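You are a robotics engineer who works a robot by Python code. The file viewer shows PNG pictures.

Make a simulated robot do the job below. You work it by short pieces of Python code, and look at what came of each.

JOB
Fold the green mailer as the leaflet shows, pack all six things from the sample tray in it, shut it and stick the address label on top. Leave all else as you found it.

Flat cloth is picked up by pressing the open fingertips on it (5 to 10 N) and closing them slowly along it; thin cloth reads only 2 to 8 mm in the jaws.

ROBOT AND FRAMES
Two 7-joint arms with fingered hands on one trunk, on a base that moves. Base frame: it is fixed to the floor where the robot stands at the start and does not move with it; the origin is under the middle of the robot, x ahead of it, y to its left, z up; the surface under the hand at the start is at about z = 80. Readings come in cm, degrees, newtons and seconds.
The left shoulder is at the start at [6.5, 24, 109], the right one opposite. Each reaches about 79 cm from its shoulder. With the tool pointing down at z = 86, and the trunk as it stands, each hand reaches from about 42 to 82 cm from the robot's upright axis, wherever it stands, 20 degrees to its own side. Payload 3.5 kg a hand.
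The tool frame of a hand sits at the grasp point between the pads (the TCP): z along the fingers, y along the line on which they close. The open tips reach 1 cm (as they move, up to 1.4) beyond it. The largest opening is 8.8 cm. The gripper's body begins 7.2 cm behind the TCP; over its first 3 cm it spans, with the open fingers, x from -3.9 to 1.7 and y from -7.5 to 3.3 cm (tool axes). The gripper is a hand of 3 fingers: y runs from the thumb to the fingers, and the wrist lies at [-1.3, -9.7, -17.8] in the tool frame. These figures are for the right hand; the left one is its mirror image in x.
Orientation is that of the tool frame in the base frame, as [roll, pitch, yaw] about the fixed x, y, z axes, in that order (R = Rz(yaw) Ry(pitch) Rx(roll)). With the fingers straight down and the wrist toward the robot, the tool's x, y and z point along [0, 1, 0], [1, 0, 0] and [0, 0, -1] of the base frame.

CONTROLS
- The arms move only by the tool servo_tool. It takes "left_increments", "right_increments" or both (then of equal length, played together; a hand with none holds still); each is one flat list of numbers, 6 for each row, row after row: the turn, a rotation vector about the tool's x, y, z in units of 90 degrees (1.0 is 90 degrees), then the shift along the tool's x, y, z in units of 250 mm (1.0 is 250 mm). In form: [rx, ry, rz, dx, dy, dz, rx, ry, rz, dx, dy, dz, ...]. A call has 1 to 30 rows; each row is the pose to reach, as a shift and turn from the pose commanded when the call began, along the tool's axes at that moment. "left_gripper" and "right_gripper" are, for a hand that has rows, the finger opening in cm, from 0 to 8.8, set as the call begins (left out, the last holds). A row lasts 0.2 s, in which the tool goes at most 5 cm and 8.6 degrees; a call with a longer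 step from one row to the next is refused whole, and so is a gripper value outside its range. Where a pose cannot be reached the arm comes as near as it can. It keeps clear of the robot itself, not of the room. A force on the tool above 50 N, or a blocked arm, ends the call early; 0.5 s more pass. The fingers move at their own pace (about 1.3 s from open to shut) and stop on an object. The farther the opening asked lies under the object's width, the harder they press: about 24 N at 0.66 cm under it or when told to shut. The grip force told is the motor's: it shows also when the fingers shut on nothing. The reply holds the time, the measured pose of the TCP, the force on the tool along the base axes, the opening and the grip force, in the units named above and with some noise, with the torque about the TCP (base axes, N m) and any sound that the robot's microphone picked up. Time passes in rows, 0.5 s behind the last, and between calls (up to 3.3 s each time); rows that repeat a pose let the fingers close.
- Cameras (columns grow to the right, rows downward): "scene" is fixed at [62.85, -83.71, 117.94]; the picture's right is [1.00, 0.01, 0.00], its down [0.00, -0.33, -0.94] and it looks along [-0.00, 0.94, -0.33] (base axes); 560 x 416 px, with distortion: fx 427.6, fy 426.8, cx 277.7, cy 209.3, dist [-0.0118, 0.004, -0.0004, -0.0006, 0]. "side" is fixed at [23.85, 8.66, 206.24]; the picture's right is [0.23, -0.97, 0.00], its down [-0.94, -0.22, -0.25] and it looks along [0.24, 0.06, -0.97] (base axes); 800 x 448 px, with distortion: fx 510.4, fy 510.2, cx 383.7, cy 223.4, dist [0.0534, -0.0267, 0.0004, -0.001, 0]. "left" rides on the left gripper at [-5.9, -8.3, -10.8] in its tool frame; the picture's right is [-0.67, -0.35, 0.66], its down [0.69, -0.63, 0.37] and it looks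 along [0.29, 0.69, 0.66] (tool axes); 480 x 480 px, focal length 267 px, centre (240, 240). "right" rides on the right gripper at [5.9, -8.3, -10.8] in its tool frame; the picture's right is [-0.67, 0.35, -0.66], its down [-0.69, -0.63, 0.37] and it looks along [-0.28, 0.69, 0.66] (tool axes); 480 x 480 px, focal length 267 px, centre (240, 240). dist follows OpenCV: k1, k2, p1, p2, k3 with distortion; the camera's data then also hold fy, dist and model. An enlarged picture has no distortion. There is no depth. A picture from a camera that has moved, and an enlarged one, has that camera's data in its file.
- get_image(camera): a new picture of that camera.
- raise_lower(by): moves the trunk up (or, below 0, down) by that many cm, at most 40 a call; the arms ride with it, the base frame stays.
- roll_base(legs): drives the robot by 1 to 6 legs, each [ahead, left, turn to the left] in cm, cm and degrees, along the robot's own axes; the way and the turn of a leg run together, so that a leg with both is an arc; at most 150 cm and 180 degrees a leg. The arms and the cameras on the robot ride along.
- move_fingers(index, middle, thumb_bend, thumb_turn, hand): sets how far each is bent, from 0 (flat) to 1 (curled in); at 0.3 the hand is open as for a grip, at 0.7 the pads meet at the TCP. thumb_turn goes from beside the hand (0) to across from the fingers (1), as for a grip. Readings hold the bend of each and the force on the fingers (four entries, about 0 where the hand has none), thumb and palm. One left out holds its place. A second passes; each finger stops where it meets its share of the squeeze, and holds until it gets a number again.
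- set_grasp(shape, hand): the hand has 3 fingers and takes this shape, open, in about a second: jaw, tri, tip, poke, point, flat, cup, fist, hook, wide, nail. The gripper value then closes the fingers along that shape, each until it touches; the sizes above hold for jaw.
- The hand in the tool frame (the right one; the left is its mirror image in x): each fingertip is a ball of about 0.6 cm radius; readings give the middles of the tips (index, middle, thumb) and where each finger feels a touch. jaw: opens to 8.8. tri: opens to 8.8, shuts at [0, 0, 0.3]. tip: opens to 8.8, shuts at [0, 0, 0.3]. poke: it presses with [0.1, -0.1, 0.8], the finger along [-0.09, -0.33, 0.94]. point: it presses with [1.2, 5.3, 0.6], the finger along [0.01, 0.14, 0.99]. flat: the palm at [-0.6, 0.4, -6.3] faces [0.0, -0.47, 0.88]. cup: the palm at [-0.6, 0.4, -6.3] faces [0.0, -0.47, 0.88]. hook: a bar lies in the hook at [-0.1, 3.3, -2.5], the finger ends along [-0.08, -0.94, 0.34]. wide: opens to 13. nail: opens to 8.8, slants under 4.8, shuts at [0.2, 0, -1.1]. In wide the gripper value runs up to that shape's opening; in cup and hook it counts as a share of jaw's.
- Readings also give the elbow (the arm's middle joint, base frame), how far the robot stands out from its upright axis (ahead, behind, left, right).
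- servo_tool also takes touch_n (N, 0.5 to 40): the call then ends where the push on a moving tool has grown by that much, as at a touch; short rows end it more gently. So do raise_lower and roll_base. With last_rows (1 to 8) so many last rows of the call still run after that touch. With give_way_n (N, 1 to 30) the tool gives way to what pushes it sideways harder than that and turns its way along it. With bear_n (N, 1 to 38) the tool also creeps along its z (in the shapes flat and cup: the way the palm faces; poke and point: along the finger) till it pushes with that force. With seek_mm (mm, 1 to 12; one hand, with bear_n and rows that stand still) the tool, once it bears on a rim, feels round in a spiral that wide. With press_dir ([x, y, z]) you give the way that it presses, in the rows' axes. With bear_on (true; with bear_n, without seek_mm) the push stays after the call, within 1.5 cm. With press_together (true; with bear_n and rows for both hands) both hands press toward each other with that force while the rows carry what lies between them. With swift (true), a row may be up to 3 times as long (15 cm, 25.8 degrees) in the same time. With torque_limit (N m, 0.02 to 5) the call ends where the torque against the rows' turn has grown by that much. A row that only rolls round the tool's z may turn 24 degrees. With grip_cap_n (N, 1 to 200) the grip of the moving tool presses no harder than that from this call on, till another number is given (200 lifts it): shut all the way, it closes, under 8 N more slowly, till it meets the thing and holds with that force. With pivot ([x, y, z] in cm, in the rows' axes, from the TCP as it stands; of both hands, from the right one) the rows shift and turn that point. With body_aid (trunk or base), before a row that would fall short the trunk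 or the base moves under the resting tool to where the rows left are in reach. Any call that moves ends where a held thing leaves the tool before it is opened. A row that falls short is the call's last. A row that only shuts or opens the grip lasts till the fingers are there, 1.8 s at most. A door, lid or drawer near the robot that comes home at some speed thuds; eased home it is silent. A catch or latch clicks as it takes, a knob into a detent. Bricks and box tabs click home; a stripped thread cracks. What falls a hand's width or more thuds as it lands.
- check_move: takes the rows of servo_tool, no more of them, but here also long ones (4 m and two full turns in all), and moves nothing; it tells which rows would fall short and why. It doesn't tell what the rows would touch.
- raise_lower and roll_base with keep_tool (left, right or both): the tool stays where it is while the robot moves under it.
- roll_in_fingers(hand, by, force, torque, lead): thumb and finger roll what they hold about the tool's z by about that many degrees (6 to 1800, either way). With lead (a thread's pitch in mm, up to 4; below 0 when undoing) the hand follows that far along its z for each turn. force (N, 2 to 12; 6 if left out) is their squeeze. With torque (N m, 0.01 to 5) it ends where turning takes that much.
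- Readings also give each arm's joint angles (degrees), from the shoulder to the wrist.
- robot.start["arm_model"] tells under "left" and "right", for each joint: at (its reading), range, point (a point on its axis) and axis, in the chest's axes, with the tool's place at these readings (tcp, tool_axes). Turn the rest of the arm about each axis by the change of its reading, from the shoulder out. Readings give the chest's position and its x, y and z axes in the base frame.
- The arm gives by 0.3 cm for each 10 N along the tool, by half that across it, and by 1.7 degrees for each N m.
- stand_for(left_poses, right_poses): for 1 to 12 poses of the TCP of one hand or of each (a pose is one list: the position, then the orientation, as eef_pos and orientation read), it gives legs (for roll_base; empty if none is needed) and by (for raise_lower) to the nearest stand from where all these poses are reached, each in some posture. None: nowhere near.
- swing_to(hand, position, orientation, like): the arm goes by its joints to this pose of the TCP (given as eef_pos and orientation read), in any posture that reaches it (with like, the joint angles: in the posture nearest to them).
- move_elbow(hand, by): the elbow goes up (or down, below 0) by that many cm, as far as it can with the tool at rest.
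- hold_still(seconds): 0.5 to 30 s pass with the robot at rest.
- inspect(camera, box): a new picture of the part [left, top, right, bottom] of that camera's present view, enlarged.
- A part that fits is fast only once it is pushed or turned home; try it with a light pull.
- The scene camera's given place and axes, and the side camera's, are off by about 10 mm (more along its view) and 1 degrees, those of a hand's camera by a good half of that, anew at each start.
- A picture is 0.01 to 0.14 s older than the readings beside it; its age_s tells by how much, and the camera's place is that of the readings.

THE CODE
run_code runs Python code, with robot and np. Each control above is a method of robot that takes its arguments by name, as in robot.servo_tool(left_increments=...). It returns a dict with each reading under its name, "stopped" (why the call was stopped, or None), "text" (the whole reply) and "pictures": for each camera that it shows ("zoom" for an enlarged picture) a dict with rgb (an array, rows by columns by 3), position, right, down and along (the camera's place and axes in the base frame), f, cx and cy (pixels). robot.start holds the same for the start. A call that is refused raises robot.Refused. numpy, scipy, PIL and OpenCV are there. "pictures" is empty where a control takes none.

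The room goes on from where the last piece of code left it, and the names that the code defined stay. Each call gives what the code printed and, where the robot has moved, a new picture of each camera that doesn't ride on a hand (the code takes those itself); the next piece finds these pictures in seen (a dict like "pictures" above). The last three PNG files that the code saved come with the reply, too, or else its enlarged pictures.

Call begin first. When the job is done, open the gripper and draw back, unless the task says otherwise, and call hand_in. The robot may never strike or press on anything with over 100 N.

Request:
begin()

```text
The code runs in /workdir/runs/start0.
time_s: 0.0
left_eef_pos: [35.72, 36.36, 106.38]
left_orientation: [-179.9, 0.1, 90.1]
left_contact_force: [-0.5, -0.6, -1.1]
left_moment: [-0.02, 0.01, -0.01]
left_grip_width: 8.78
left_finger_force: 0.1
left_shape: jaw
left_bend: [0.3, 0.3, 0.3, 0.97]
left_finger forces: [0.0, 0.0, 0.1, 0.0, 0.0, 0.0]
left_fingertips: [[-0.47, 4.91, 0.15], [0.89, 5.07, 0.28], [0.05, -5.04, 0.09]]
left_joint angles: [-18.4, 89.6, 65.8, 134.6, 125.6, -104.6, 74.2]
left_elbow: [5.88, 54.18, 111.52]
right_eef_pos: [56.09, -3.54, 98.16]
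right_orientation: [-179.9, 0.1, 89.9]
right_contact_force: [-0.2, 0.1, -0.3]
right_moment: [0.0, -0.05, 0.02]
right_grip_width: 8.75
right_finger_force: 0.1
right_shape: jaw
right_bend: [0.3, 0.3, 0.3, 0.97]
right_finger forces: [0.1, 0.0, 0.0, 0.0, 0.0, 0.0]
right_fingertips: [[0.52, 4.95, 0.16], [-0.95, 5.04, 0.29], [-0.02, -4.95, 0.13]]
right_joint angles: [80.5, 30.0, -40.2, 101.5, 90.3, -135.8, 113.7]
right_elbow: [38.1, -29.17, 102.68]
trunk travel left (down, up): [-17.5, 28.0]
robot x, y, heading: [-0.2, 0.01, -0.1]
stands out: [62.5, 23.0, 61.1, 35.5]
chest position: [3.51, 0.21, 109.58]
chest axes: [[0.9782, -0.0003, -0.2079], [0.0, 1.0, -0.0013], [0.2079, 0.0013, 0.9781]]
at 0 s; pictures: scene, side
```

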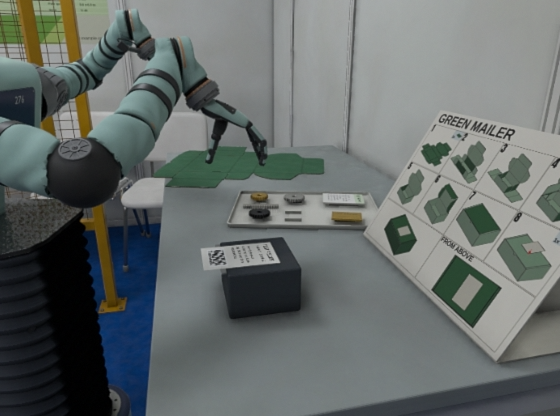

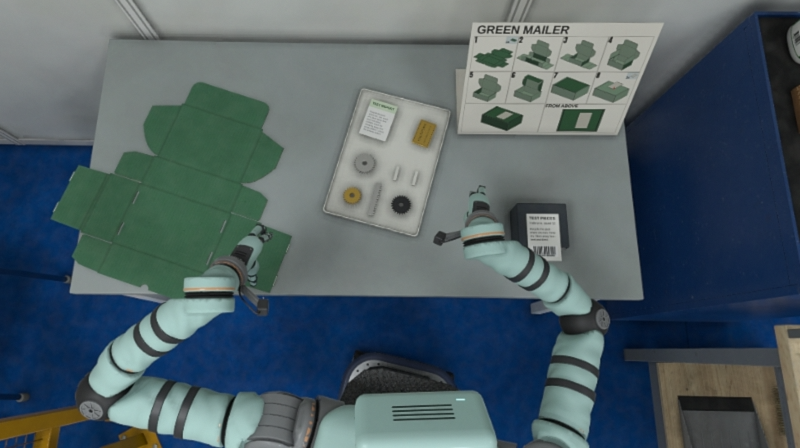

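```python
from PIL import Image
import cv2
def save(p,name):
    Image.fromarray(np.asarray(p['rgb']).astype(np.uint8)).save(name)
r=robot.inspect(camera='side',box=[455,10,675,145])
print(r['text']); print({k:(v if k!='rgb' else v.shape) for k,v in r['pictures']['zoom'].items()})
save(r['pictures']['zoom'],'a.png')
r=robot.inspect(camera='scene',box=[360,100,560,370])
save(r['pictures']['zoom'],'b.png')
r=robot.inspect(camera='side',box=[40,70,310,320])
save(r['pictures']['zoom'],'c.png')
print(robot.start['arm_model'])
print(robot.start.keys())
```

```text
3.34 times; it has an f, cx and cy of its own
{'position': array([ 23.85,   8.66, 206.24]), 'right': array([ 0.2283, -0.9736,  0.    ]), 'down': array([-0.9434, -0.2212, -0.247 ]), 'along': array([ 0.2405,  0.0564, -0.969 ]), 'f': 1702.9, 'cx': -197.8, 'cy': 706.1, 'age_s': 0.06, 'rgb': (448, 800, 3)}
{'left': {'at': [-18.45, 89.62, 65.83, 134.64, 125.63, -104.58, 74.17], 'range': [[-66.0, 170.0], [-23.0, 147.0], [-147.0, 147.0], [2.0, 144.0], [-164.0, 164.0], [-164.0, 164.0], [-172.0, 172.0]], 'point': [[3.64, 17.16, 0.09], [3.01, 23.87, 0.19], [2.14, 32.86, 0.28], [2.03, 54.0, 2.63], [8.1, 50.13, 8.98], [18.55, 37.32, 19.2], [22.71, 37.33, 15.59]], 'axis': [[0.0012, -0.955, -0.2968], [0.9495, 0.0942, -0.2993], [0.0958, -0.9954, -0.0092], [0.7439, 0.0777, -0.6637], [-0.5379, 0.659, -0.5257], [-0.9234, -0.2361, -0.3026], [-0.7558, -0.0014, 0.6548]], 'slides': [False, False, False, False, False, False, False], 'tcp': [31.75, 36.09, 3.84], 'tool_axes': [[-0.0005, 1.0, 0.0016], [0.9778, 0.0001, 0.2096], [0.2096, 0.0017, -0.9778]]}, 'right': {'at': [80.5, 30.04, -40.15, 101.48, 90.26, -135.76, 113.67], 'range': [[-66.0, 170.0], [-23.0, 147.0], [-147.0, 147.0], [2.0, 144.0], [-164.0, 164.0], [-164.0, 164.0], [-172.0, 172.0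]], 'point': [[3.65, -17.45, 0.05], [5.61, -23.69, 1.63], [14.3, -26.04, 0.86], [35.34, -29.16, 0.55], [38.85, -21.64, 5.36], [40.19, -5.09, 15.48], [44.35, -5.09, 11.88]], 'axis': [[-0.0006, -0.9557, 0.2943], [-0.162, -0.2903, -0.9431], [0.9619, -0.2597, -0.0853], [-0.0638, -0.5168, 0.8537], [0.0691, 0.8511, 0.5204], [0.8969, 0.3479, 0.273], [0.7563, 0.0014, -0.6543]], 'slides': [False, False, False, False, False, False, False], 'tcp': [53.4, -3.8, 0.13], 'tool_axes': [[-0.0007, 1.0, 0.0012], [0.9777, 0.0005, 0.2103], [0.2102, 0.0014, -0.9777]]}}
dict_keys(['stopped', 'text', 'time_s', 'left_eef_pos', 'left_orientation', 'left_contact_force', 'left_moment', 'left_grip_width', 'left_finger_force', 'left_shape', 'left_bend', 'left_finger forces', 'left_fingertips', 'left_joint angles', 'left_elbow', 'right_eef_pos', 'right_orientation', 'right_contact_force', 'right_moment', 'right_grip_width', 'right_finger_force', 'right_shape', 'right_bend', 'right_finger forces', 'right_fingertips', 'right_joint angles', 'right_elbow', 'trunk travel left (down, up)', 'robot x, y, heading', 'stands out', 'chest position', 'chest axes', 'pictures', 'arm_model'])
at 0 s; pictures: a.png, b.png, c.png
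```

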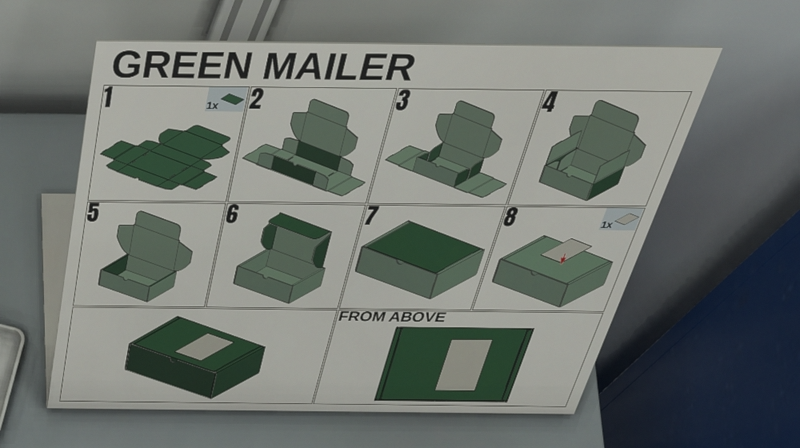

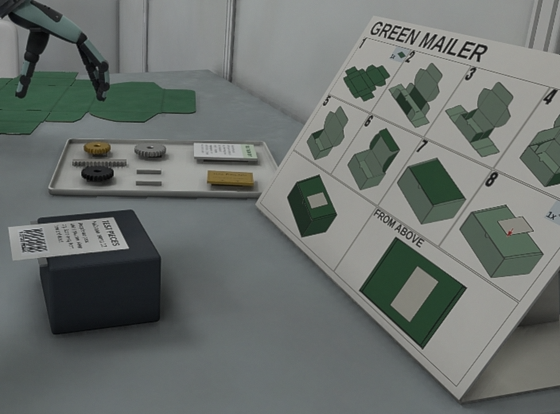

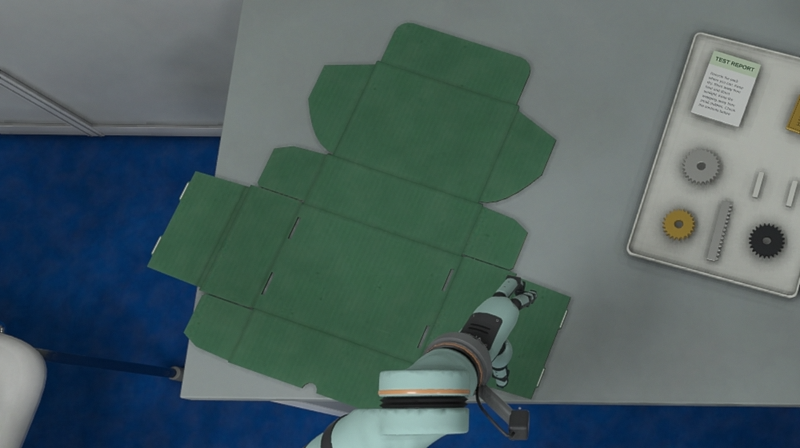

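```python
def zoom(cam,box,name):
    r=robot.inspect(camera=cam,box=box)
    p=r['pictures']['zoom']; save(p,name); return p
zoom('side',[470,33,565,72],'a.png')
zoom('side',[555,33,650,72],'b.png')
zoom('side',[462,68,557,107],'c.png')
```

```text
at 0 s; pictures: a.png, b.png, c.png
```

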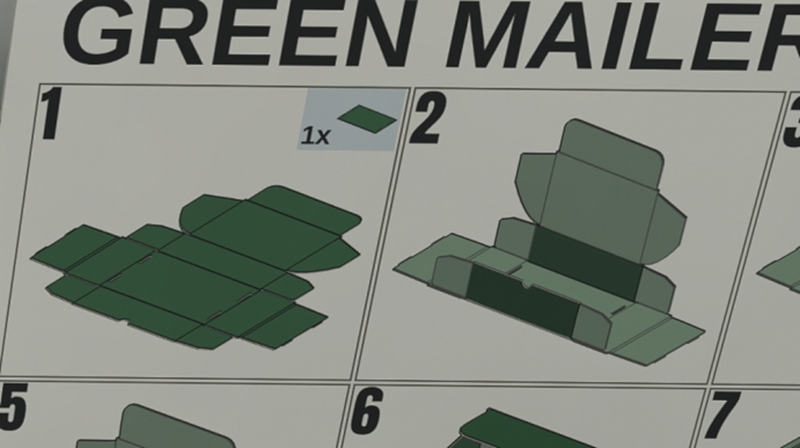

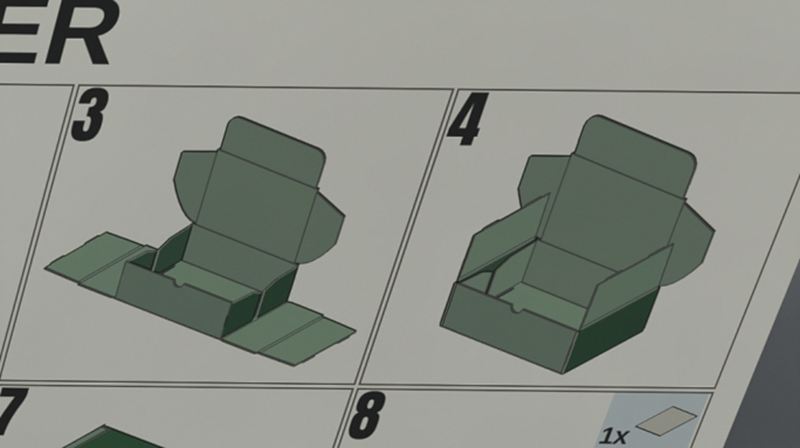

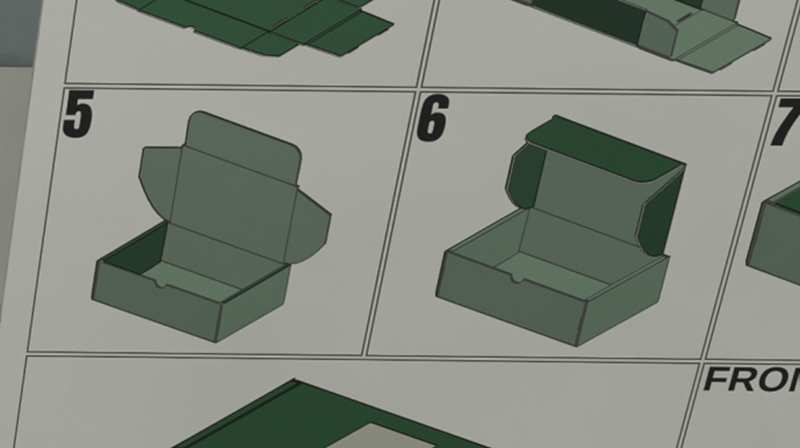

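```python
zoom('side',[545,68,645,138],'a.png')
zoom('side',[315,80,465,245],'b.png')
zoom('side',[490,190,590,275],'c.png')
```

```text
at 0 s; pictures: a.png, b.png, c.png
```

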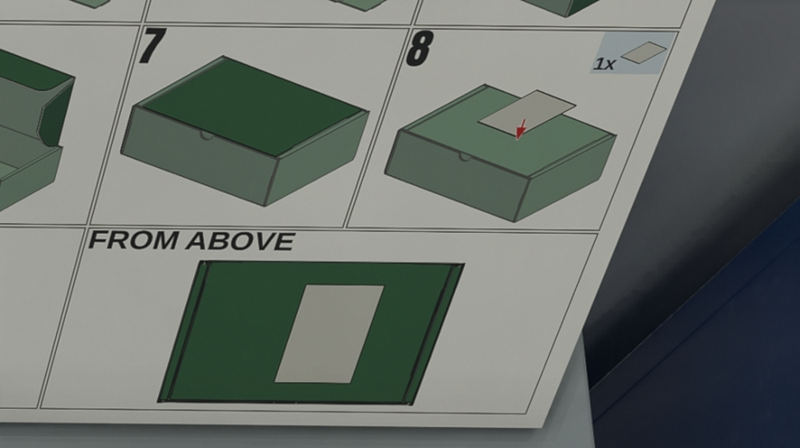

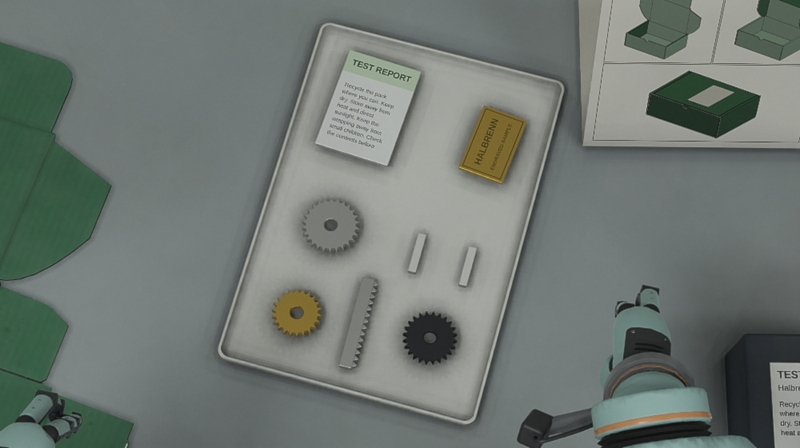

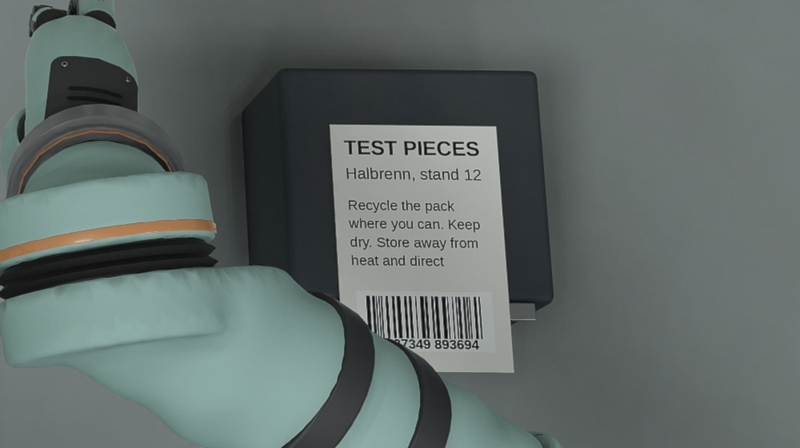

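```python
zoom('scene',[225,180,305,235],'a.png')
zoom('scene',[300,180,380,235],'b.png')
zoom('scene',[190,225,320,325],'c.png')
```

```text
at 0 s; pictures: a.png, b.png, c.png
```

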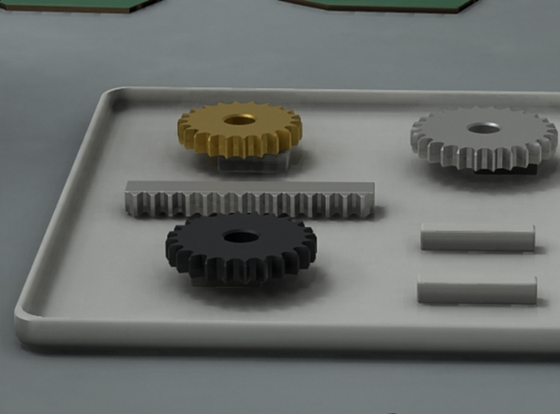

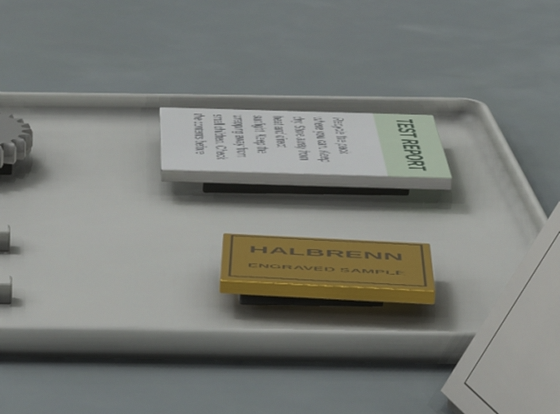

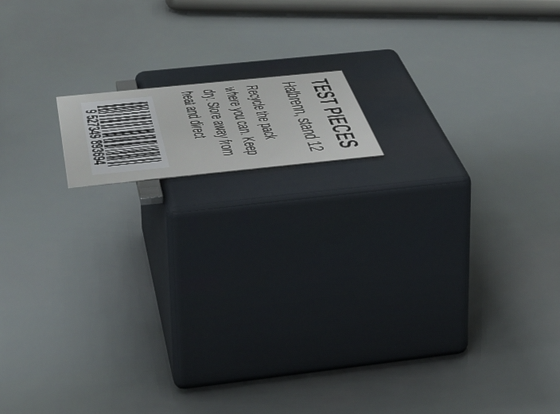

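```python
from scipy.spatial.transform import Rotation as Rot, Slerp
np.set_printoptions(precision=2,suppress=True,linewidth=160)
def Rrpy(o): return Rot.from_euler('xyz',o,degrees=True).as_matrix()
def rpy(R): return Rot.from_matrix(R).as_euler('xyz',degrees=True)
def ray(p,uv):
    u,v=uv
    fx=p['f']; fy=p.get('fy',fx)
    if p.get('dist') is not None:
        K=np.array([[fx,0,p['cx']],[0,fy,p['cy']],[0,0,1.]])
        x,y=cv2.undistortPoints(np.array([[[u,v]]],float),K,np.array(p['dist'],float))[0,0]
    else: x,y=(u-p['cx'])/fx,(v-p['cy'])/fy
    d=x*np.array(p['right'])+y*np.array(p['down'])+np.array(p['along'])
    return np.array(p['position'],float),d/np.linalg.norm(d)
def onz(p,uv,z):
    o,d=ray(p,uv); return o+d*(z-o[2])/d[2]
def proj(p,X):
    X=np.atleast_2d(np.array(X,float))-np.array(p['position'])
    x=X@np.array(p['right']);y=X@np.array(p['down']);z=X@np.array(p['along'])
    x=x/z;y=y/z
    if p.get('dist') is not None:
        k1,k2,p1,p2,k3=p['dist'];r2=x*x+y*y;g=1+k1*r2+k2*r2**2+k3*r2**3
        x,y=x*g+2*p1*x*y+p2*(r2+2*x*x),y*g+p1*(r2+2*y*y)+2*p2*x*y
    return np.stack([p['f']*x+p['cx'],p.get('fy',p['f'])*y+p['cy']],1)
def tri(obs):
    A=np.zeros((3,3));b=np.zeros(3)
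    for p,uv in obs:
        o,d=ray(p,uv);M=np.eye(3)-np.outer(d,d);A+=M;b+=M@o
    X=np.linalg.solve(A,b)
    return X,[float(np.linalg.norm(np.cross(X-ray(p,uv)[0],ray(p,uv)[1]))) for p,uv in obs]
ps=robot.start['pictures']['side']; pc=robot.start['pictures']['scene']
print({k:v for k,v in ps.items() if k!='rgb'})
for n,uv in dict(tFL=(70,293),tFR=(643,299),tBL=(110,40),).items(): print(n,onz(ps,uv,80))
pz=zoom('side',[40,70,310,320],'c.png')
for n,uv in dict(bBL=(303,203),bBR=(462,255),bFL=(253,309),lidL=(333,154),lidR=(484,204),lidTL=(379,63),lidTR=(519,105),tuckL=(400,22),sL1=(195,171),sL2=(147,266),sR1=(571,297),sR2=(533,399),fwL=(230,362),notch=(310,388),earFL=(185,335)).items(): print(n,onz(pz,uv,80.2))
r=robot.get_image(camera='left'); save(r['pictures']['left'],'a.png')
r=robot.get_image(camera='right'); save(r['pictures']['right'],'b.png')
print(r['text'])
```

```text
{'position': array([ 23.85,   8.66, 206.24]), 'right': array([ 0.23, -0.97,  0.  ]), 'down': array([-0.94, -0.22, -0.25]), 'along': array([ 0.24,  0.06, -0.97]), 'f': 510.4, 'cx': 383.7, 'cy': 223.4, 'fy': 510.2, 'dist': array([ 0.05, -0.03,  0.  , -0.  ,  0.  ]), 'model': 'radial', 'age_s': 0.06}
tFL [20.88 86.05 80.  ]
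tFR [ 51.12 -49.76  80.  ]
tBL [ 88.8 101.3  80. ]
bBL [51.26 79.25 80.2 ]
bBR [49.05 54.56 80.2 ]
bFL [34.84 80.73 80.2 ]
lidL [59.42 77.55 80.2 ]
lidR [57.08 53.75 80.2 ]
lidTL [74.87 75.69 80.2 ]
lidTR [73.1  53.25 80.2 ]
tuckL [82.11 74.78 80.2 ]
sL1 [52.32 96.26 80.2 ]
sL2 [37.29 97.59 80.2 ]
sR1 [46.68 37.79 80.2 ]
sR2 [31.7  38.97 80.2 ]
fwL [27.04 81.17 80.2 ]
notch [26.16 69.19 80.2 ]
earFL [29.18 88.64 80.2 ]
taken
at 0 s; pictures: c.png, a.png, b.png
```

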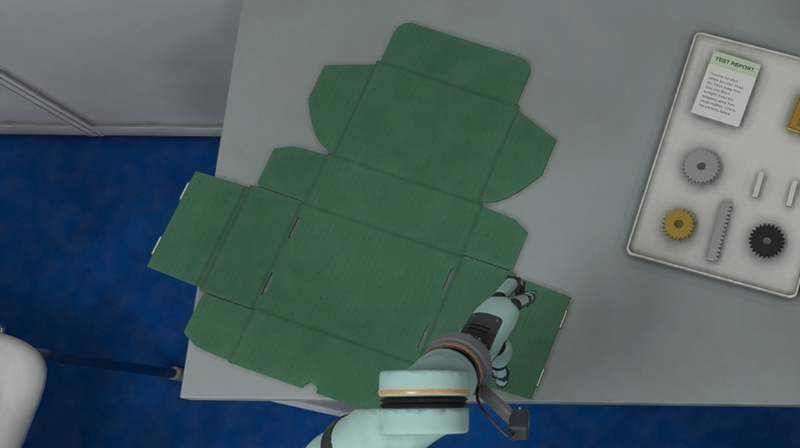

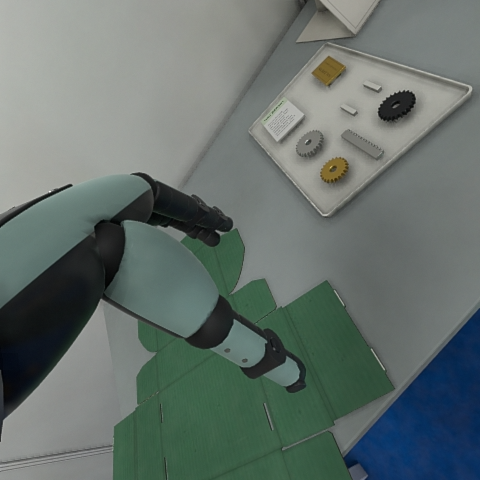

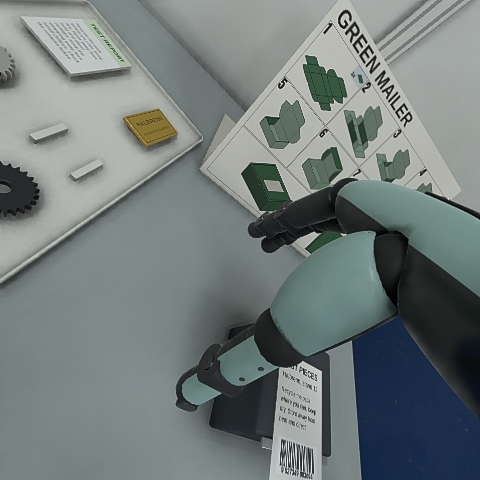

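```python
import time
ims=[]
for sh in ['poke','point','flat','nail','tip','jaw']:
    t=time.time()
    r=robot.set_grasp(shape=sh,hand='right')
    print(sh,r['right_fingertips'],r['right_bend'],r['right_grip_width'],time.time()-t)
    p=robot.inspect(camera='scene',box=[170,60,300,175])['pictures']['zoom']
    im=np.array(p['rgb']).copy()
    P=np.array(r['right_eef_pos']);R=Rrpy(r['right_orientation'])
    for q in r['right_fingertips']+[[0,0,0]]:
        u=proj(p,P+R@np.array(q))[0]; cv2.circle(im,(int(u[0]),int(u[1])),3,(255,0,0),1)
    cv2.putText(im,sh,(10,30),0,1,(255,255,0),2)
    ims.append(im)
Image.fromarray(np.vstack([np.hstack(ims[:3]),np.hstack(ims[3:])])).save('a.png')
zoom('scene',[0,0,220,330],'b.png')
zoom('scene',[150,135,330,200],'c.png')
print(r['text'])
```

```text
poke [[0.1, 0.73, 0.42], [-0.65, -0.41, -3.83], [0.97, 0.14, -3.31]] [0.65, 0.91, 1.0, 0.93] 0.01 2.1543400287628174
point [[1.29, 5.45, -0.12], [-0.77, -0.69, -4.31], [1.6, 2.86, -2.25]] [0.27, 0.96, 0.97, 0.57] 0.01 1.972412109375
flat [[0.99, 7.61, -1.5], [-0.89, 8.1, -0.87], [3.59, 4.73, -3.99]] [0.04, 0.07, 0.34, 0.15] 0.01 1.2518281936645508
nail [[-0.07, 5.03, 0.2], [-0.82, -0.28, -3.65], [0.83, -4.31, 0.34]] [0.29, 0.91, 0.32, 0.9] 8.4 1.2061738967895508
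tip [[-0.07, 5.03, 0.2], [-0.8, -0.39, -3.91], [0.01, -4.9, 0.09]] [0.3, 0.93, 0.3, 0.97] 8.79 0.9999220371246338
jaw [[0.48, 4.7, 0.29], [-0.92, 4.37, 0.29], [0.01, -4.9, 0.09]] [0.32, 0.35, 0.3, 0.97] 8.44 1.1572976112365723
time_s: 6.8
left_eef_pos: [35.75, 36.37, 106.4]
left_orientation: [-179.9, 0.1, 90.1]
left_contact_force: [-0.2, 0.0, -0.1]
left_moment: [-0.01, 0.0, -0.03]
left_grip_width: 8.78
left_finger_force: 0.0
left_shape: jaw
left_bend: [0.3, 0.3, 0.3, 0.97]
left_finger forces: [0.0, 0.0, 0.0, 0.1, 0.0, 0.0]
left_fingertips: [[-0.47, 4.91, 0.15], [0.89, 5.07, 0.28], [0.05, -5.04, 0.09]]
left_joint angles: [-18.4, 89.7, 65.8, 134.5, 125.7, -104.5, 74.1]
left_elbow: [6.15, 54.13, 111.74]
right_eef_pos: [56.12, -3.54, 98.2]
right_orientation: [-179.8, 0.1, 89.9]
right_contact_force: [0.2, -0.2, 0.2]
right_moment: [-0.03, -0.01, 0.01]
right_grip_width: 8.44
right_finger_force: 0.0
right_shape: jaw
right_bend: [0.32, 0.35, 0.3, 0.97]
right_finger forces: [0.1, 0.0, 0.0, 0.0, 0.0, 0.0]
right_fingertips: [[0.48, 4.7, 0.29], [-0.92, 4.37, 0.29], [0.01, -4.9, 0.09]]
right_joint angles: [80.6, 30.0, -40.1, 101.3, 90.4, -135.8, 113.6]
right_elbow: [38.1, -29.17, 102.68]
trunk travel left (down, up): [-17.5, 28.0]
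robot x, y, heading: [-0.2, 0.01, -0.1]
stands out: [62.4, 23.0, 61.1, 35.5]
chest position: [3.52, 0.21, 109.58]
chest axes: [[0.9781, -0.0003, -0.2079], [0.0, 1.0, -0.0013], [0.2079, 0.0013, 0.9781]]
at 7 s; pictures: scene, side, a.png, b.png, c.png
```

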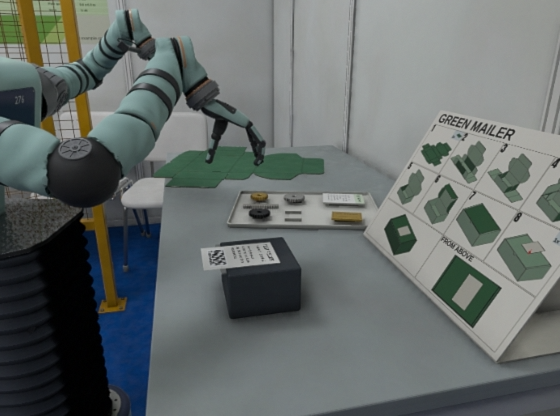

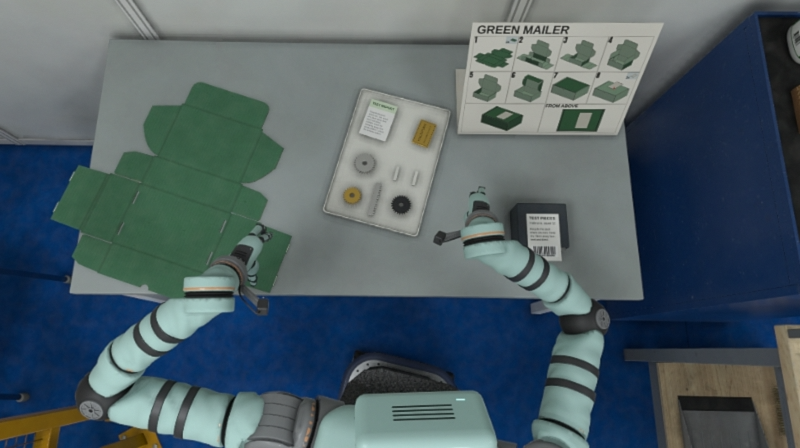

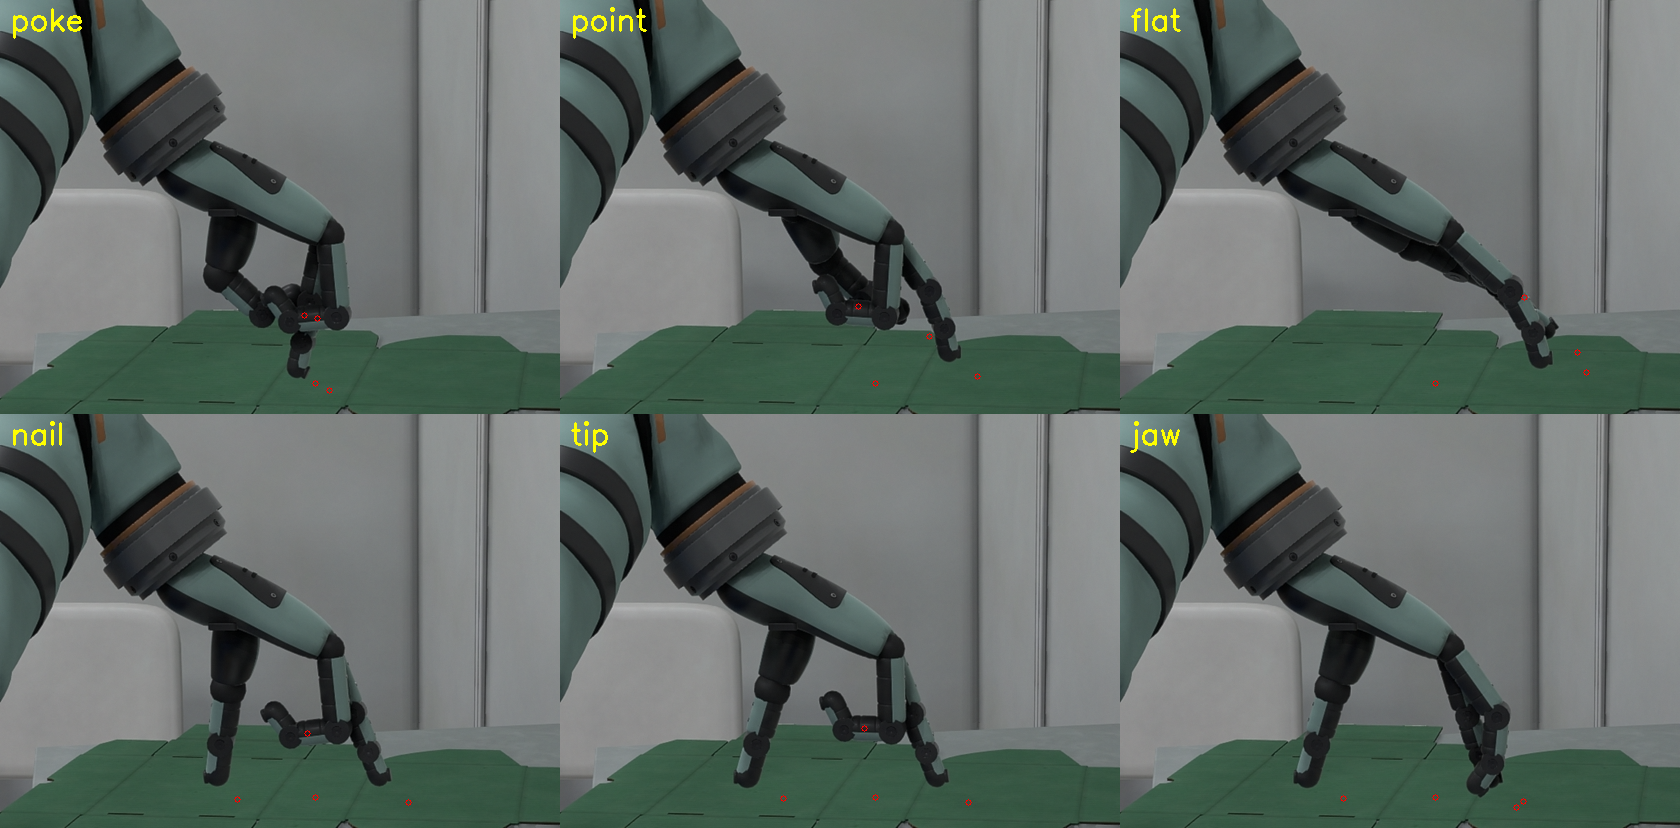

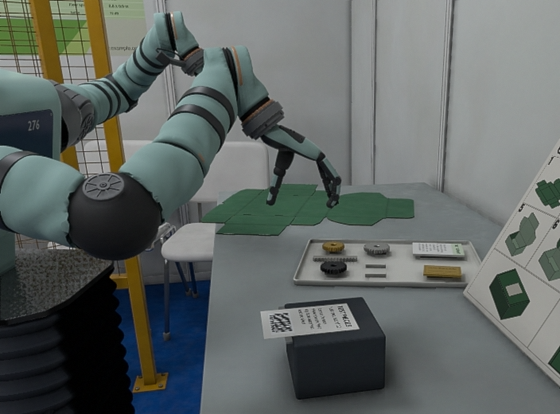

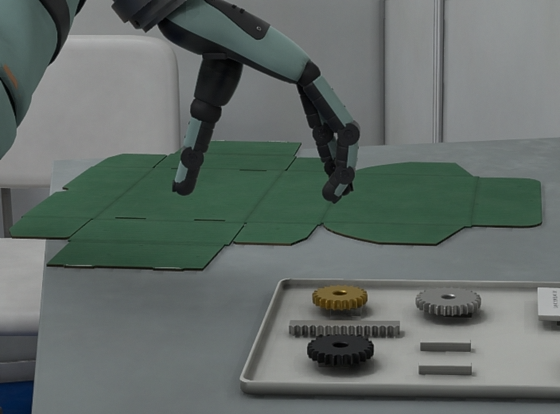

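```python
S=dict(r); 
def upd(r):
    global S
    S={k:v for k,v in r.items() if k!='pictures'}
    return r
def pose(h): return np.array(S[h+'_eef_pos'],float),Rrpy(S[h+'_orientation'])
CMD={h:pose(h) for h in ('left','right')}
def show(hs=('left','right')):
    for h in hs:
        print(h,'p',S[h+'_eef_pos'],'o',S[h+'_orientation'],'F',S[h+'_contact_force'],'w',S[h+'_grip_width'],'ff',S[h+'_finger forces'],'elb',S[h+'_elbow'])
    if S.get('stopped'): print('STOP:',S['stopped'])
    for l in S['text'].split('\n'):
        if ':' not in l or 'sound' in l or 'hear' in l: print('>>',l)
ps=seen['side'];pc=seen['scene']
print('post foot',onz(pc,(113,308),0),onz(ps,(85,412),0))
print('table feet',onz(ps,(165,300),3),onz(ps,(533,310),3))
print('base front',onz(ps,(400,356),15),onz(ps,(350,360),15),onz(ps,(455,385),15))
zoom('side',[0,280,300,448],'a.png')
zoom('side',[280,280,580,448],'b.png')
zoom('scene',[0,170,200,416],'c.png')
```

```text
post foot [-20.42 100.37   0.  ] [-21.35 112.77   0.  ]
table feet [24.59 96.8   3.  ] [ 53.55 -44.5    3.  ]
base front [24.5   2.75 15.  ] [19.05 20.   15.  ] [ 19.32 -18.48  15.  ]
at 7 s; pictures: a.png, b.png, c.png
```

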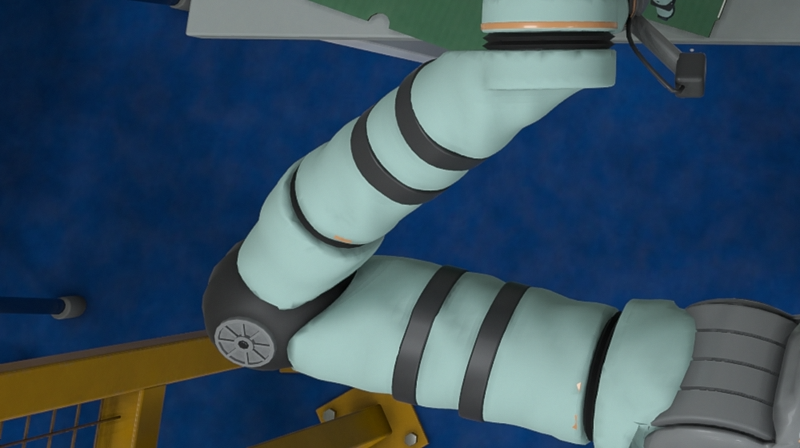

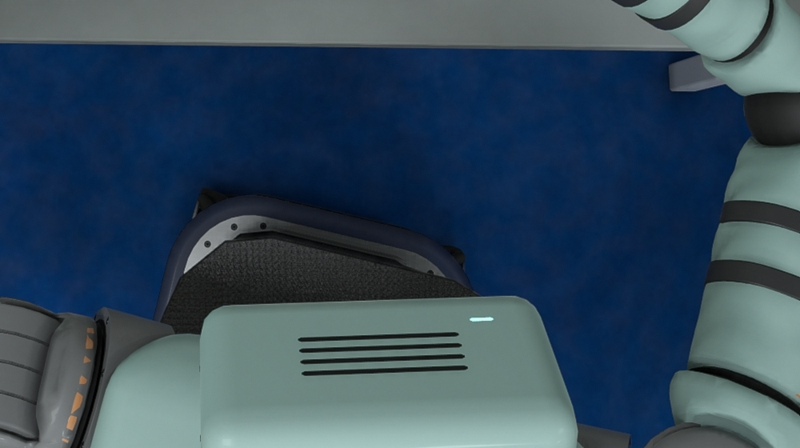

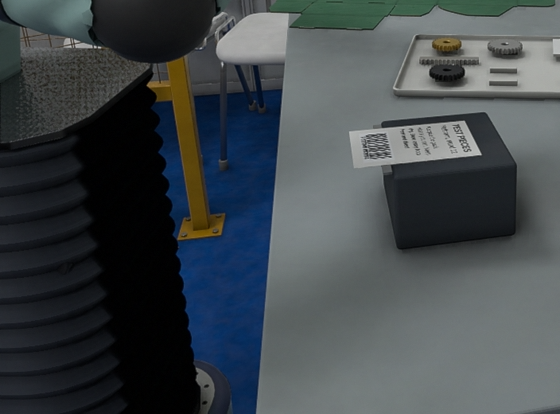

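```python
T0=np.array([20.88,86.05]); TU=np.array([51.12-20.88,-49.76-86.05]);TU/=np.linalg.norm(TU);TV=np.array([-TU[1],TU[0]])
def uv(p): d=np.array(p[:2])-T0; return np.array([d@TU,d@TV])
for q in [(109,415),(139.5,439.4)]:
    X=onz(ps,q,0);print(X,uv(X))
print(np.degrees(np.arctan2(TV[1],TV[0])))
for q in [(323,210),(361,88),(452,111),(417,237)]:
    X=onz(ps,q,81);print('tray',X,uv(X))

def interp(p0,R0,p1,R1,step=4.0,astep=7.5,nmin=1):
    rv=Rot.from_matrix(R0.T@R1).as_rotvec()
    n=max(nmin,int(np.ceil(np.linalg.norm(p1-p0)/step)),int(np.ceil(np.degrees(np.linalg.norm(rv))/astep)))
    return [(p0+(p1-p0)*k/n,R0@Rot.from_rotvec(rv*k/n).as_matrix()) for k in range(1,n+1)]
def densify(h,way,step=4.0,astep=7.5):
    p,R=pose(h);out=[]
    for w in way:
        p1=np.array(w[0],float);R1=R if w[1] is None else w[1]
        out+=interp(p,R,p1,R1,step,astep);p,R=p1,R1
    return out
def rows(h,path):
    p0,R0=pose(h);o=[]
    for p,R in path:
        o+=list(Rot.from_matrix(R0.T@R).as_rotvec()/(np.pi/2))+list(R0.T@(p-p0)/25.)
    return [float(x) for x in o]
LOG=[]
def note(r):
    for l in r['text'].split('\n'):
        k=l.split(':')[0]
        if k not in KEYS0 and not k.endswith('elbow'): print('>>',l)
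KEYS0=set(l.split(':')[0] for l in S['text'].split('\n'))
def play(paths,grips={},**kw):
    n=max(len(v) for v in paths.values())
    paths={h:v+[v[-1]]*(n-len(v)) for h,v in paths.items()}
    for i in range(0,n,30):
        a={h+'_increments':rows(h,v[i:i+30]) for h,v in paths.items()}
        for h,g in grips.items():
            if g is not None: a[h+'_gripper']=g
        r=upd(robot.servo_tool(**a,**kw)); note(r)
        if r['stopped']: print('STOPPED',r['stopped']); break
    return r
def go(h,way,grip=None,step=4.0,astep=7.5,hold=0,**kw):
    path=densify(h,way,step,astep); path+= [path[-1]]*hold
    r=play({h:path},{h:grip},**kw)
    e=np.linalg.norm(pose(h)[0]-path[-1][0]); a=np.degrees(Rot.from_matrix(pose(h)[1].T@path[-1][1]).magnitude())
    if e>0.4 or a>2: print('OFF',h,round(e,2),round(a,1))
    return r
def mv(h,p,R=None,**kw): return go(h,[(p,R)],**kw)
def rel(h,d,**kw): return mv(h,pose(h)[0]+np.array(d,float),**kw)
def chk(h,way):
    p,R=pose(h);path=[]
    for w in way:
        R=R if w[1] is None else w[1]; path.append((np.array(w[0],float),R))
    return robot.check_move(**{h+'_increments':rows(h,path)})['text']
def tips(h):
    p,R=pose(h); return np.array([p+R@np.array(t) for t in S[h+'_fingertips']])
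def shape(h,s): 
    r=upd(robot.set_grasp(shape=s,hand=h)); note(r); return r
def Rz(a): return Rot.from_euler('z',a,degrees=True).as_matrix()
def Rx(a): return Rot.from_euler('x',a,degrees=True).as_matrix()
def Ry(a): return Rot.from_euler('y',a,degrees=True).as_matrix()
RD=np.array([[0,1,0],[1,0,0],[0,0,-1.]])
print(chk('right',[([60,10,100],RD),([55,15,120],RD),([70,-15,105],RD)]))
```

```text
[-20.43 103.76   0.  ] [-26.27 -36.47]
[-25.96  89.8    0.  ] [-13.84 -44.91]
12.552927168687862
tray [54.84 31.8  81.  ] [60.33 21.35]
tray [90.36 30.55 81.  ] [69.27 55.76]
tray [89.32  5.24 81.  ] [93.75 49.25]
tray [53.41  6.99 81.  ] [84.24 14.57]
right hand would fall short: row 2 (row 2: the arm would meet the robot's body; short by 3.2 cm and 0.0 degrees; another posture of the arm reaches the last pose; with body_aid the robot looks for a place from which the rows are in reach)
right fingertips at the last pose, as now bent (base frame): [[74.5, -14.6, 104.9], [74.3, -16.0, 104.9], [64.8, -15.1, 105.1]]
at 7 s; pictures: scene, side
```

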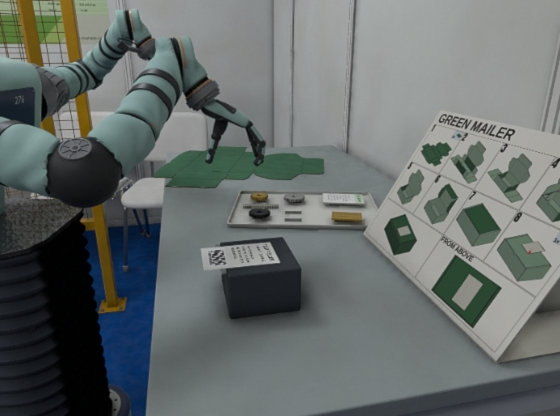

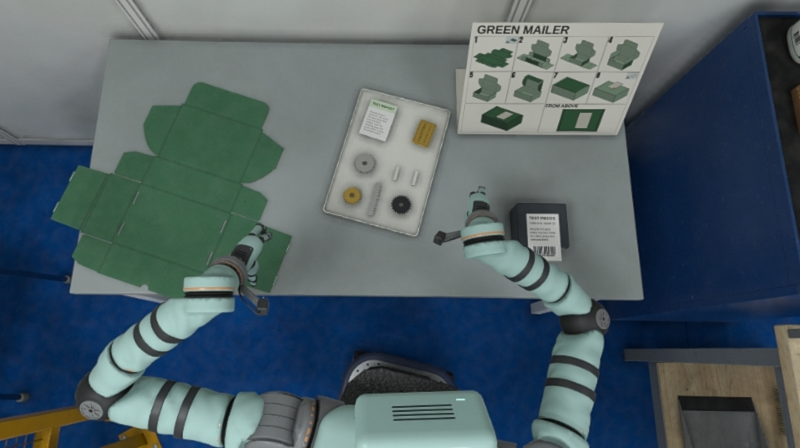

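```python
CAL=[]
def crop_at(cam,X,half):
    p0=dict(side=ps,scene=pc)[cam]
    u,v=proj(p0,X)[0]
    W,H=p0['rgb'].shape[1],p0['rgb'].shape[0]
    hw=half*W/H
    box=[max(0,u-hw),max(0,v-half),min(W,u+hw),min(H,v+half)]
    p=robot.inspect(camera=cam,box=[int(round(b)) for b in box])['pictures']['zoom']
    return p
def calshot(h):
    X=tips(h)[0]
    for cam in ('side','scene'):
        p=crop_at(cam,X,36)
        CAL.append(dict(cam=cam,X=X,p=p))
def calsheet(idx,name):
    ims=[]
    for i in idx:
        c=CAL[i];p=c['p'];u,v=np.round(proj(p,c['X'])[0]).astype(int)
        im=np.pad(np.array(p['rgb']),((200,200),(200,200),(0,0)))[v+100:v+300,u+100:u+300]
        im=cv2.resize(im,(400,400),interpolation=cv2.INTER_CUBIC)
        im=np.clip(im.astype(float)*1.5,0,255).astype(np.uint8)
        c['o']=(u-100,v-100)
        cv2.circle(im,(200,200),3,(255,0,0),-1); cv2.putText(im,str(i)+c['cam'],(5,20),0,.7,(255,255,0),2)
        ims.append(im)
    while len(ims)%4: ims.append(ims[0]*0)
    Image.fromarray(np.vstack([np.hstack(ims[k:k+4]) for k in range(0,len(ims),4)])).save(name)
shape('right','point'); shape('left','point')
Rt=RD@Rx(-20)
print(Rt)
mv('right',[56,-3,98],Rt); calshot('right')
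mv('right',[62,-18,104],Rt); calshot('right')
mv('right',[60,8,92],Rt); calshot('right')
mv('right',[52,-6,104],Rt)
mv('left',[48,45,95],Rt); calshot('left')
mv('left',[62,45,90],Rt); calshot('left')
mv('left',[45,65,90],Rz(25)@Rt); calshot('left')
show()
calsheet(range(12),'a.png')
```

```text
[[ 0.    0.94  0.34]
 [ 1.    0.    0.  ]
 [ 0.    0.34 -0.94]]
>> right joints allow a turn about the tool's z of: [20.0, -320.0]
>> right joints allow a turn about the tool's z of: [50.0, -150.0]
>> right joints allow a turn about the tool's z of: [60.0, -140.0]
>> right joints allow a turn about the tool's z of: [0.0, -160.0]
>> left joints allow a turn about the tool's z of: [270.0, -80.0]
>> left joints allow a turn about the tool's z of: [110.0, -150.0]
>> left joints allow a turn about the tool's z of: [250.0, -160.0]
left p [45.05, 64.88, 90.15] o [160.3, 0.3, 114.9] F [0.4, -0.4, -0.4] w 0.01 ff [0.0, 0.0, 0.1, 0.1, 0.0, 0.1] elb [3.13, 52.07, 97.76]
right p [52.1, -6.25, 103.88] o [159.9, -0.3, 90.4] F [0.6, 0.1, 0.2] w 0.0 ff [0.1, 0.1, 0.0, 0.1, 0.1, 0.0] elb [36.74, -29.8, 98.92]
at 22 s; pictures: scene, side, a.png
```

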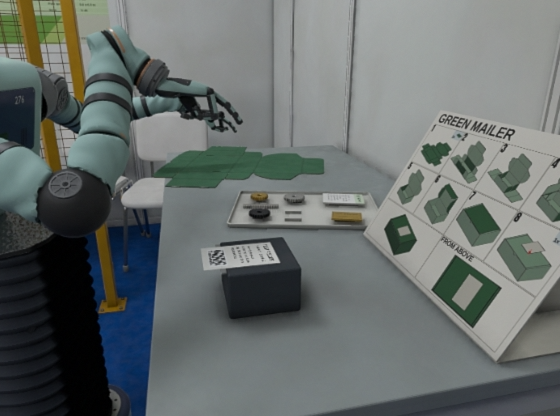

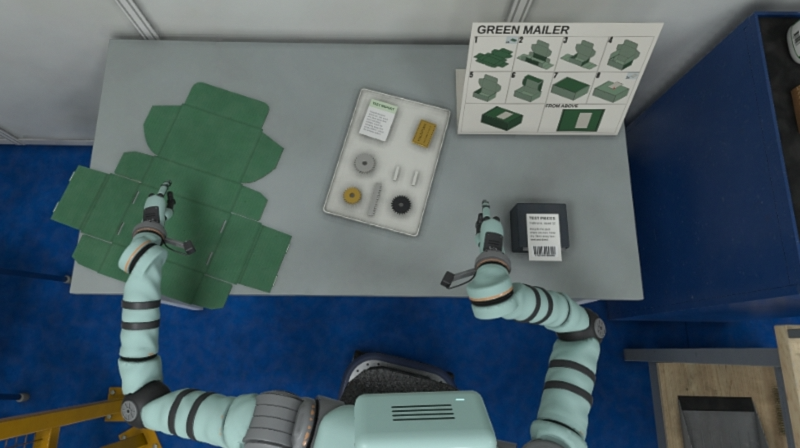

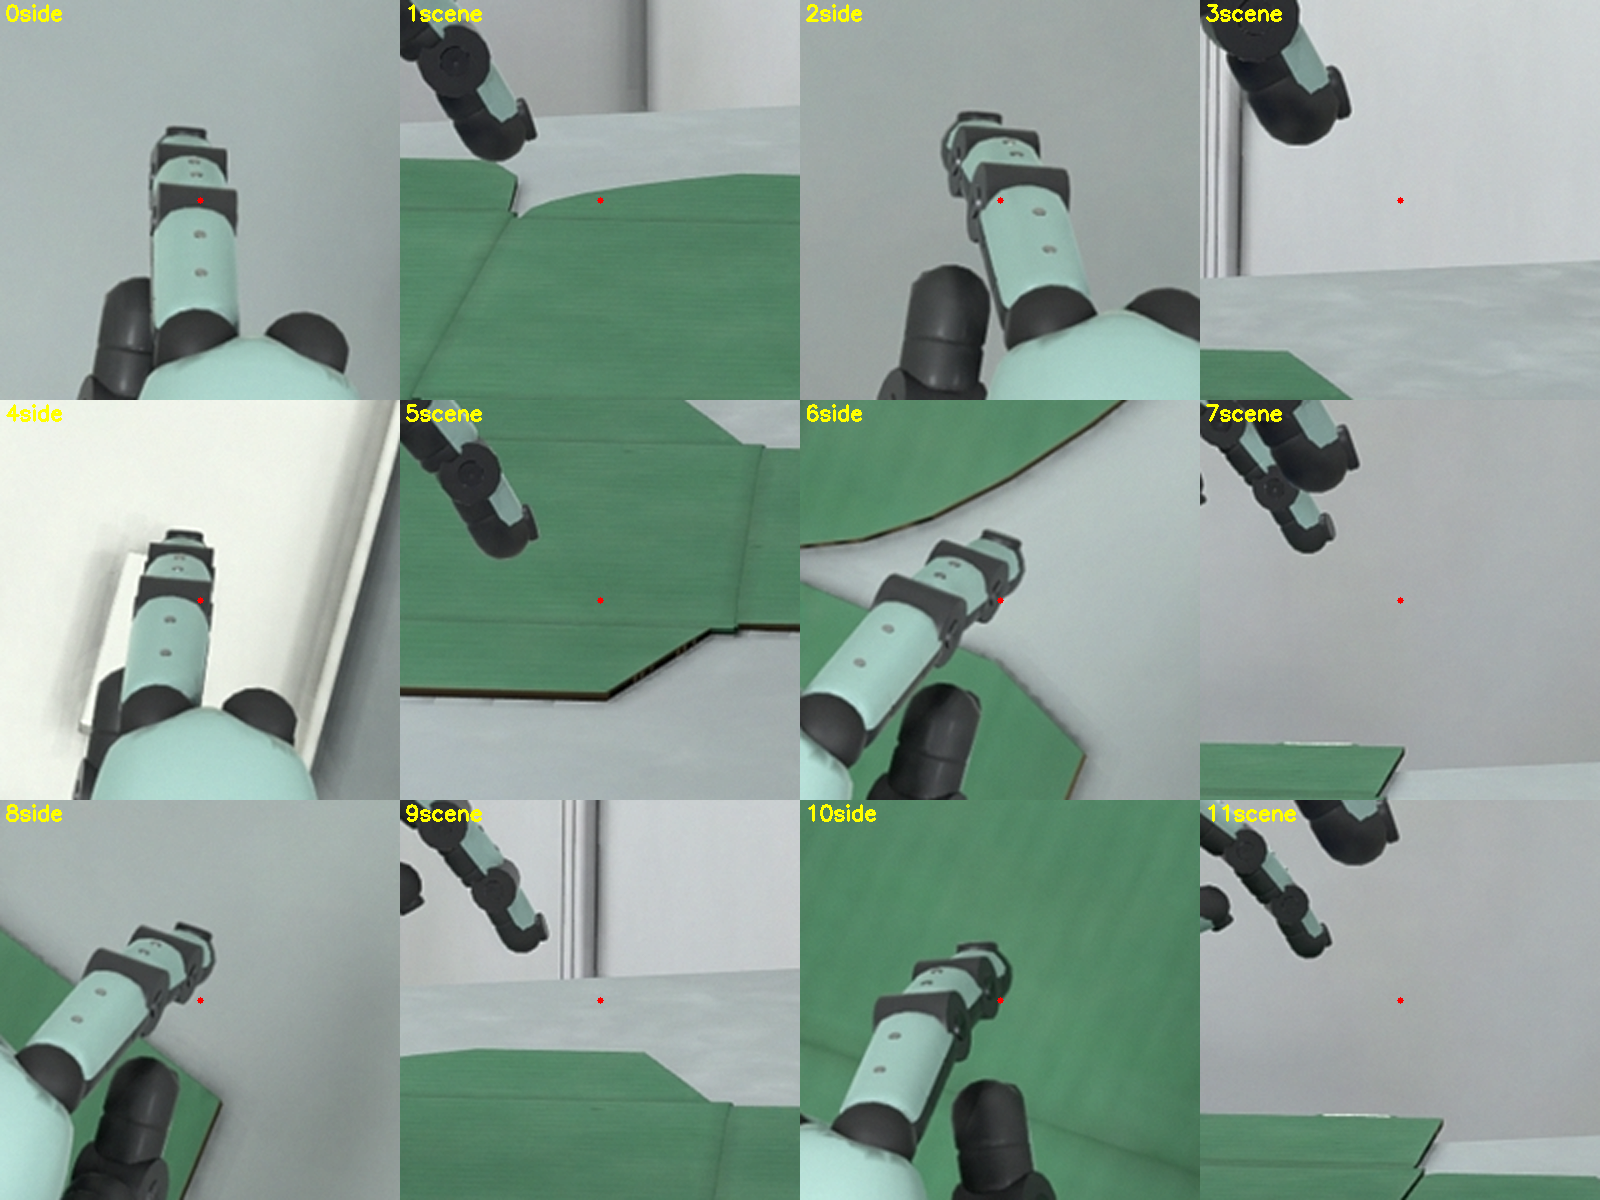

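```python
from scipy.optimize import least_squares
marks=[(184,158),(96,128),(176,150),(98,106),(183,160),(103,130),(193,165),(107,131),(186,155),(122,131),(180,175),(109,139)]
for c,m in zip(CAL,marks): c['uv']=np.array(c['o'])+np.array(m)/2-0.25
CORR={}
def applyc(p,x):
    q=dict(p);B=np.array([p['right'],p['down'],p['along']],float).T
    U,_,Vt=np.linalg.svd(B);B=U@Vt
    B2=B@Rot.from_rotvec(np.radians(x[:3])).as_matrix()
    q['position']=np.array(p['position'])+B@x[3:]
    q['right'],q['down'],q['along']=B2.T
    return q
for cam in ('side','scene'):
    cs=[c for c in CAL if c['cam']==cam]
    def f(x):
        return np.concatenate([(proj(applyc(c['p'],x),c['X'])[0]-c['uv'])/2.5 for c in cs]+[x[:3]/0.8,x[3:]/np.array([.8,.8,1.5])])
    s=least_squares(f,np.zeros(6));CORR[cam]=s.x;print(cam,s.x,f(s.x)[:-6]*2.5)
CORR['left']=np.zeros(6);CORR['right']=np.zeros(6)
def zoom(cam,box,name=None,gain=1.0):
    p=robot.inspect(camera=cam,box=[int(round(b)) for b in box])['pictures']['zoom']
    p=applyc(p,CORR[cam])
    if name: Image.fromarray(np.clip(np.array(p['rgb'])*gain,0,255).astype(np.uint8)).save(name)
    return p
def img(cam,name=None,gain=1.0):
    p=applyc(robot.get_image(camera=cam)['pictures'][cam],CORR[cam])
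    if name: Image.fromarray(np.clip(np.array(p['rgb'])*gain,0,255).astype(np.uint8)).save(name)
    return p
mv('left',[45,55,102],Rz(10)@Rt)
mv('left',[52,22,102],Rz(-10)@Rt)
mv('right',[52,-18,104],Rt)
pA=zoom('side',[40,165,300,315],'a.png',1.5)
pB=zoom('side',[80,70,320,205],'b.png',1.5)
pC=zoom('scene',[150,135,330,200],'c.png',1.3)
show()
```

```text
side [-0.45  0.38  0.25 -0.55 -0.14 -0.38] [ 0.36 -1.59  0.93  1.1   0.44 -1.28 -2.59 -0.07 -1.81  4.45  2.39 -2.56]
scene [-0.5   0.64  0.29  0.73  0.36  1.71] [ 0.45 -2.25 -0.92  1.06  2.6   0.62 -0.19  0.69 -2.53  0.92  0.76 -0.95]
>> left joints allow a turn about the tool's z of: [100.0, -90.0]
>> left joints allow a turn about the tool's z of: [120.0, -60.0]
>> right joints allow a turn about the tool's z of: [30.0, -150.0]
left p [52.18, 21.98, 102.06] o [159.9, -0.2, 80.0] F [0.0, -0.7, -0.4] w 0.01 ff [0.0, 0.0, 0.0, 0.0, 0.0, 0.1] elb [18.54, 43.49, 128.23]
right p [52.2, -18.0, 103.95] o [160.2, 0.1, 90.0] F [0.2, -0.3, 0.8] w 0.0 ff [0.0, 0.0, 0.0, 0.1, 0.0, 0.0] elb [31.86, -41.27, 99.7]
at 28 s; pictures: scene, side, a.png, b.png, c.png
```

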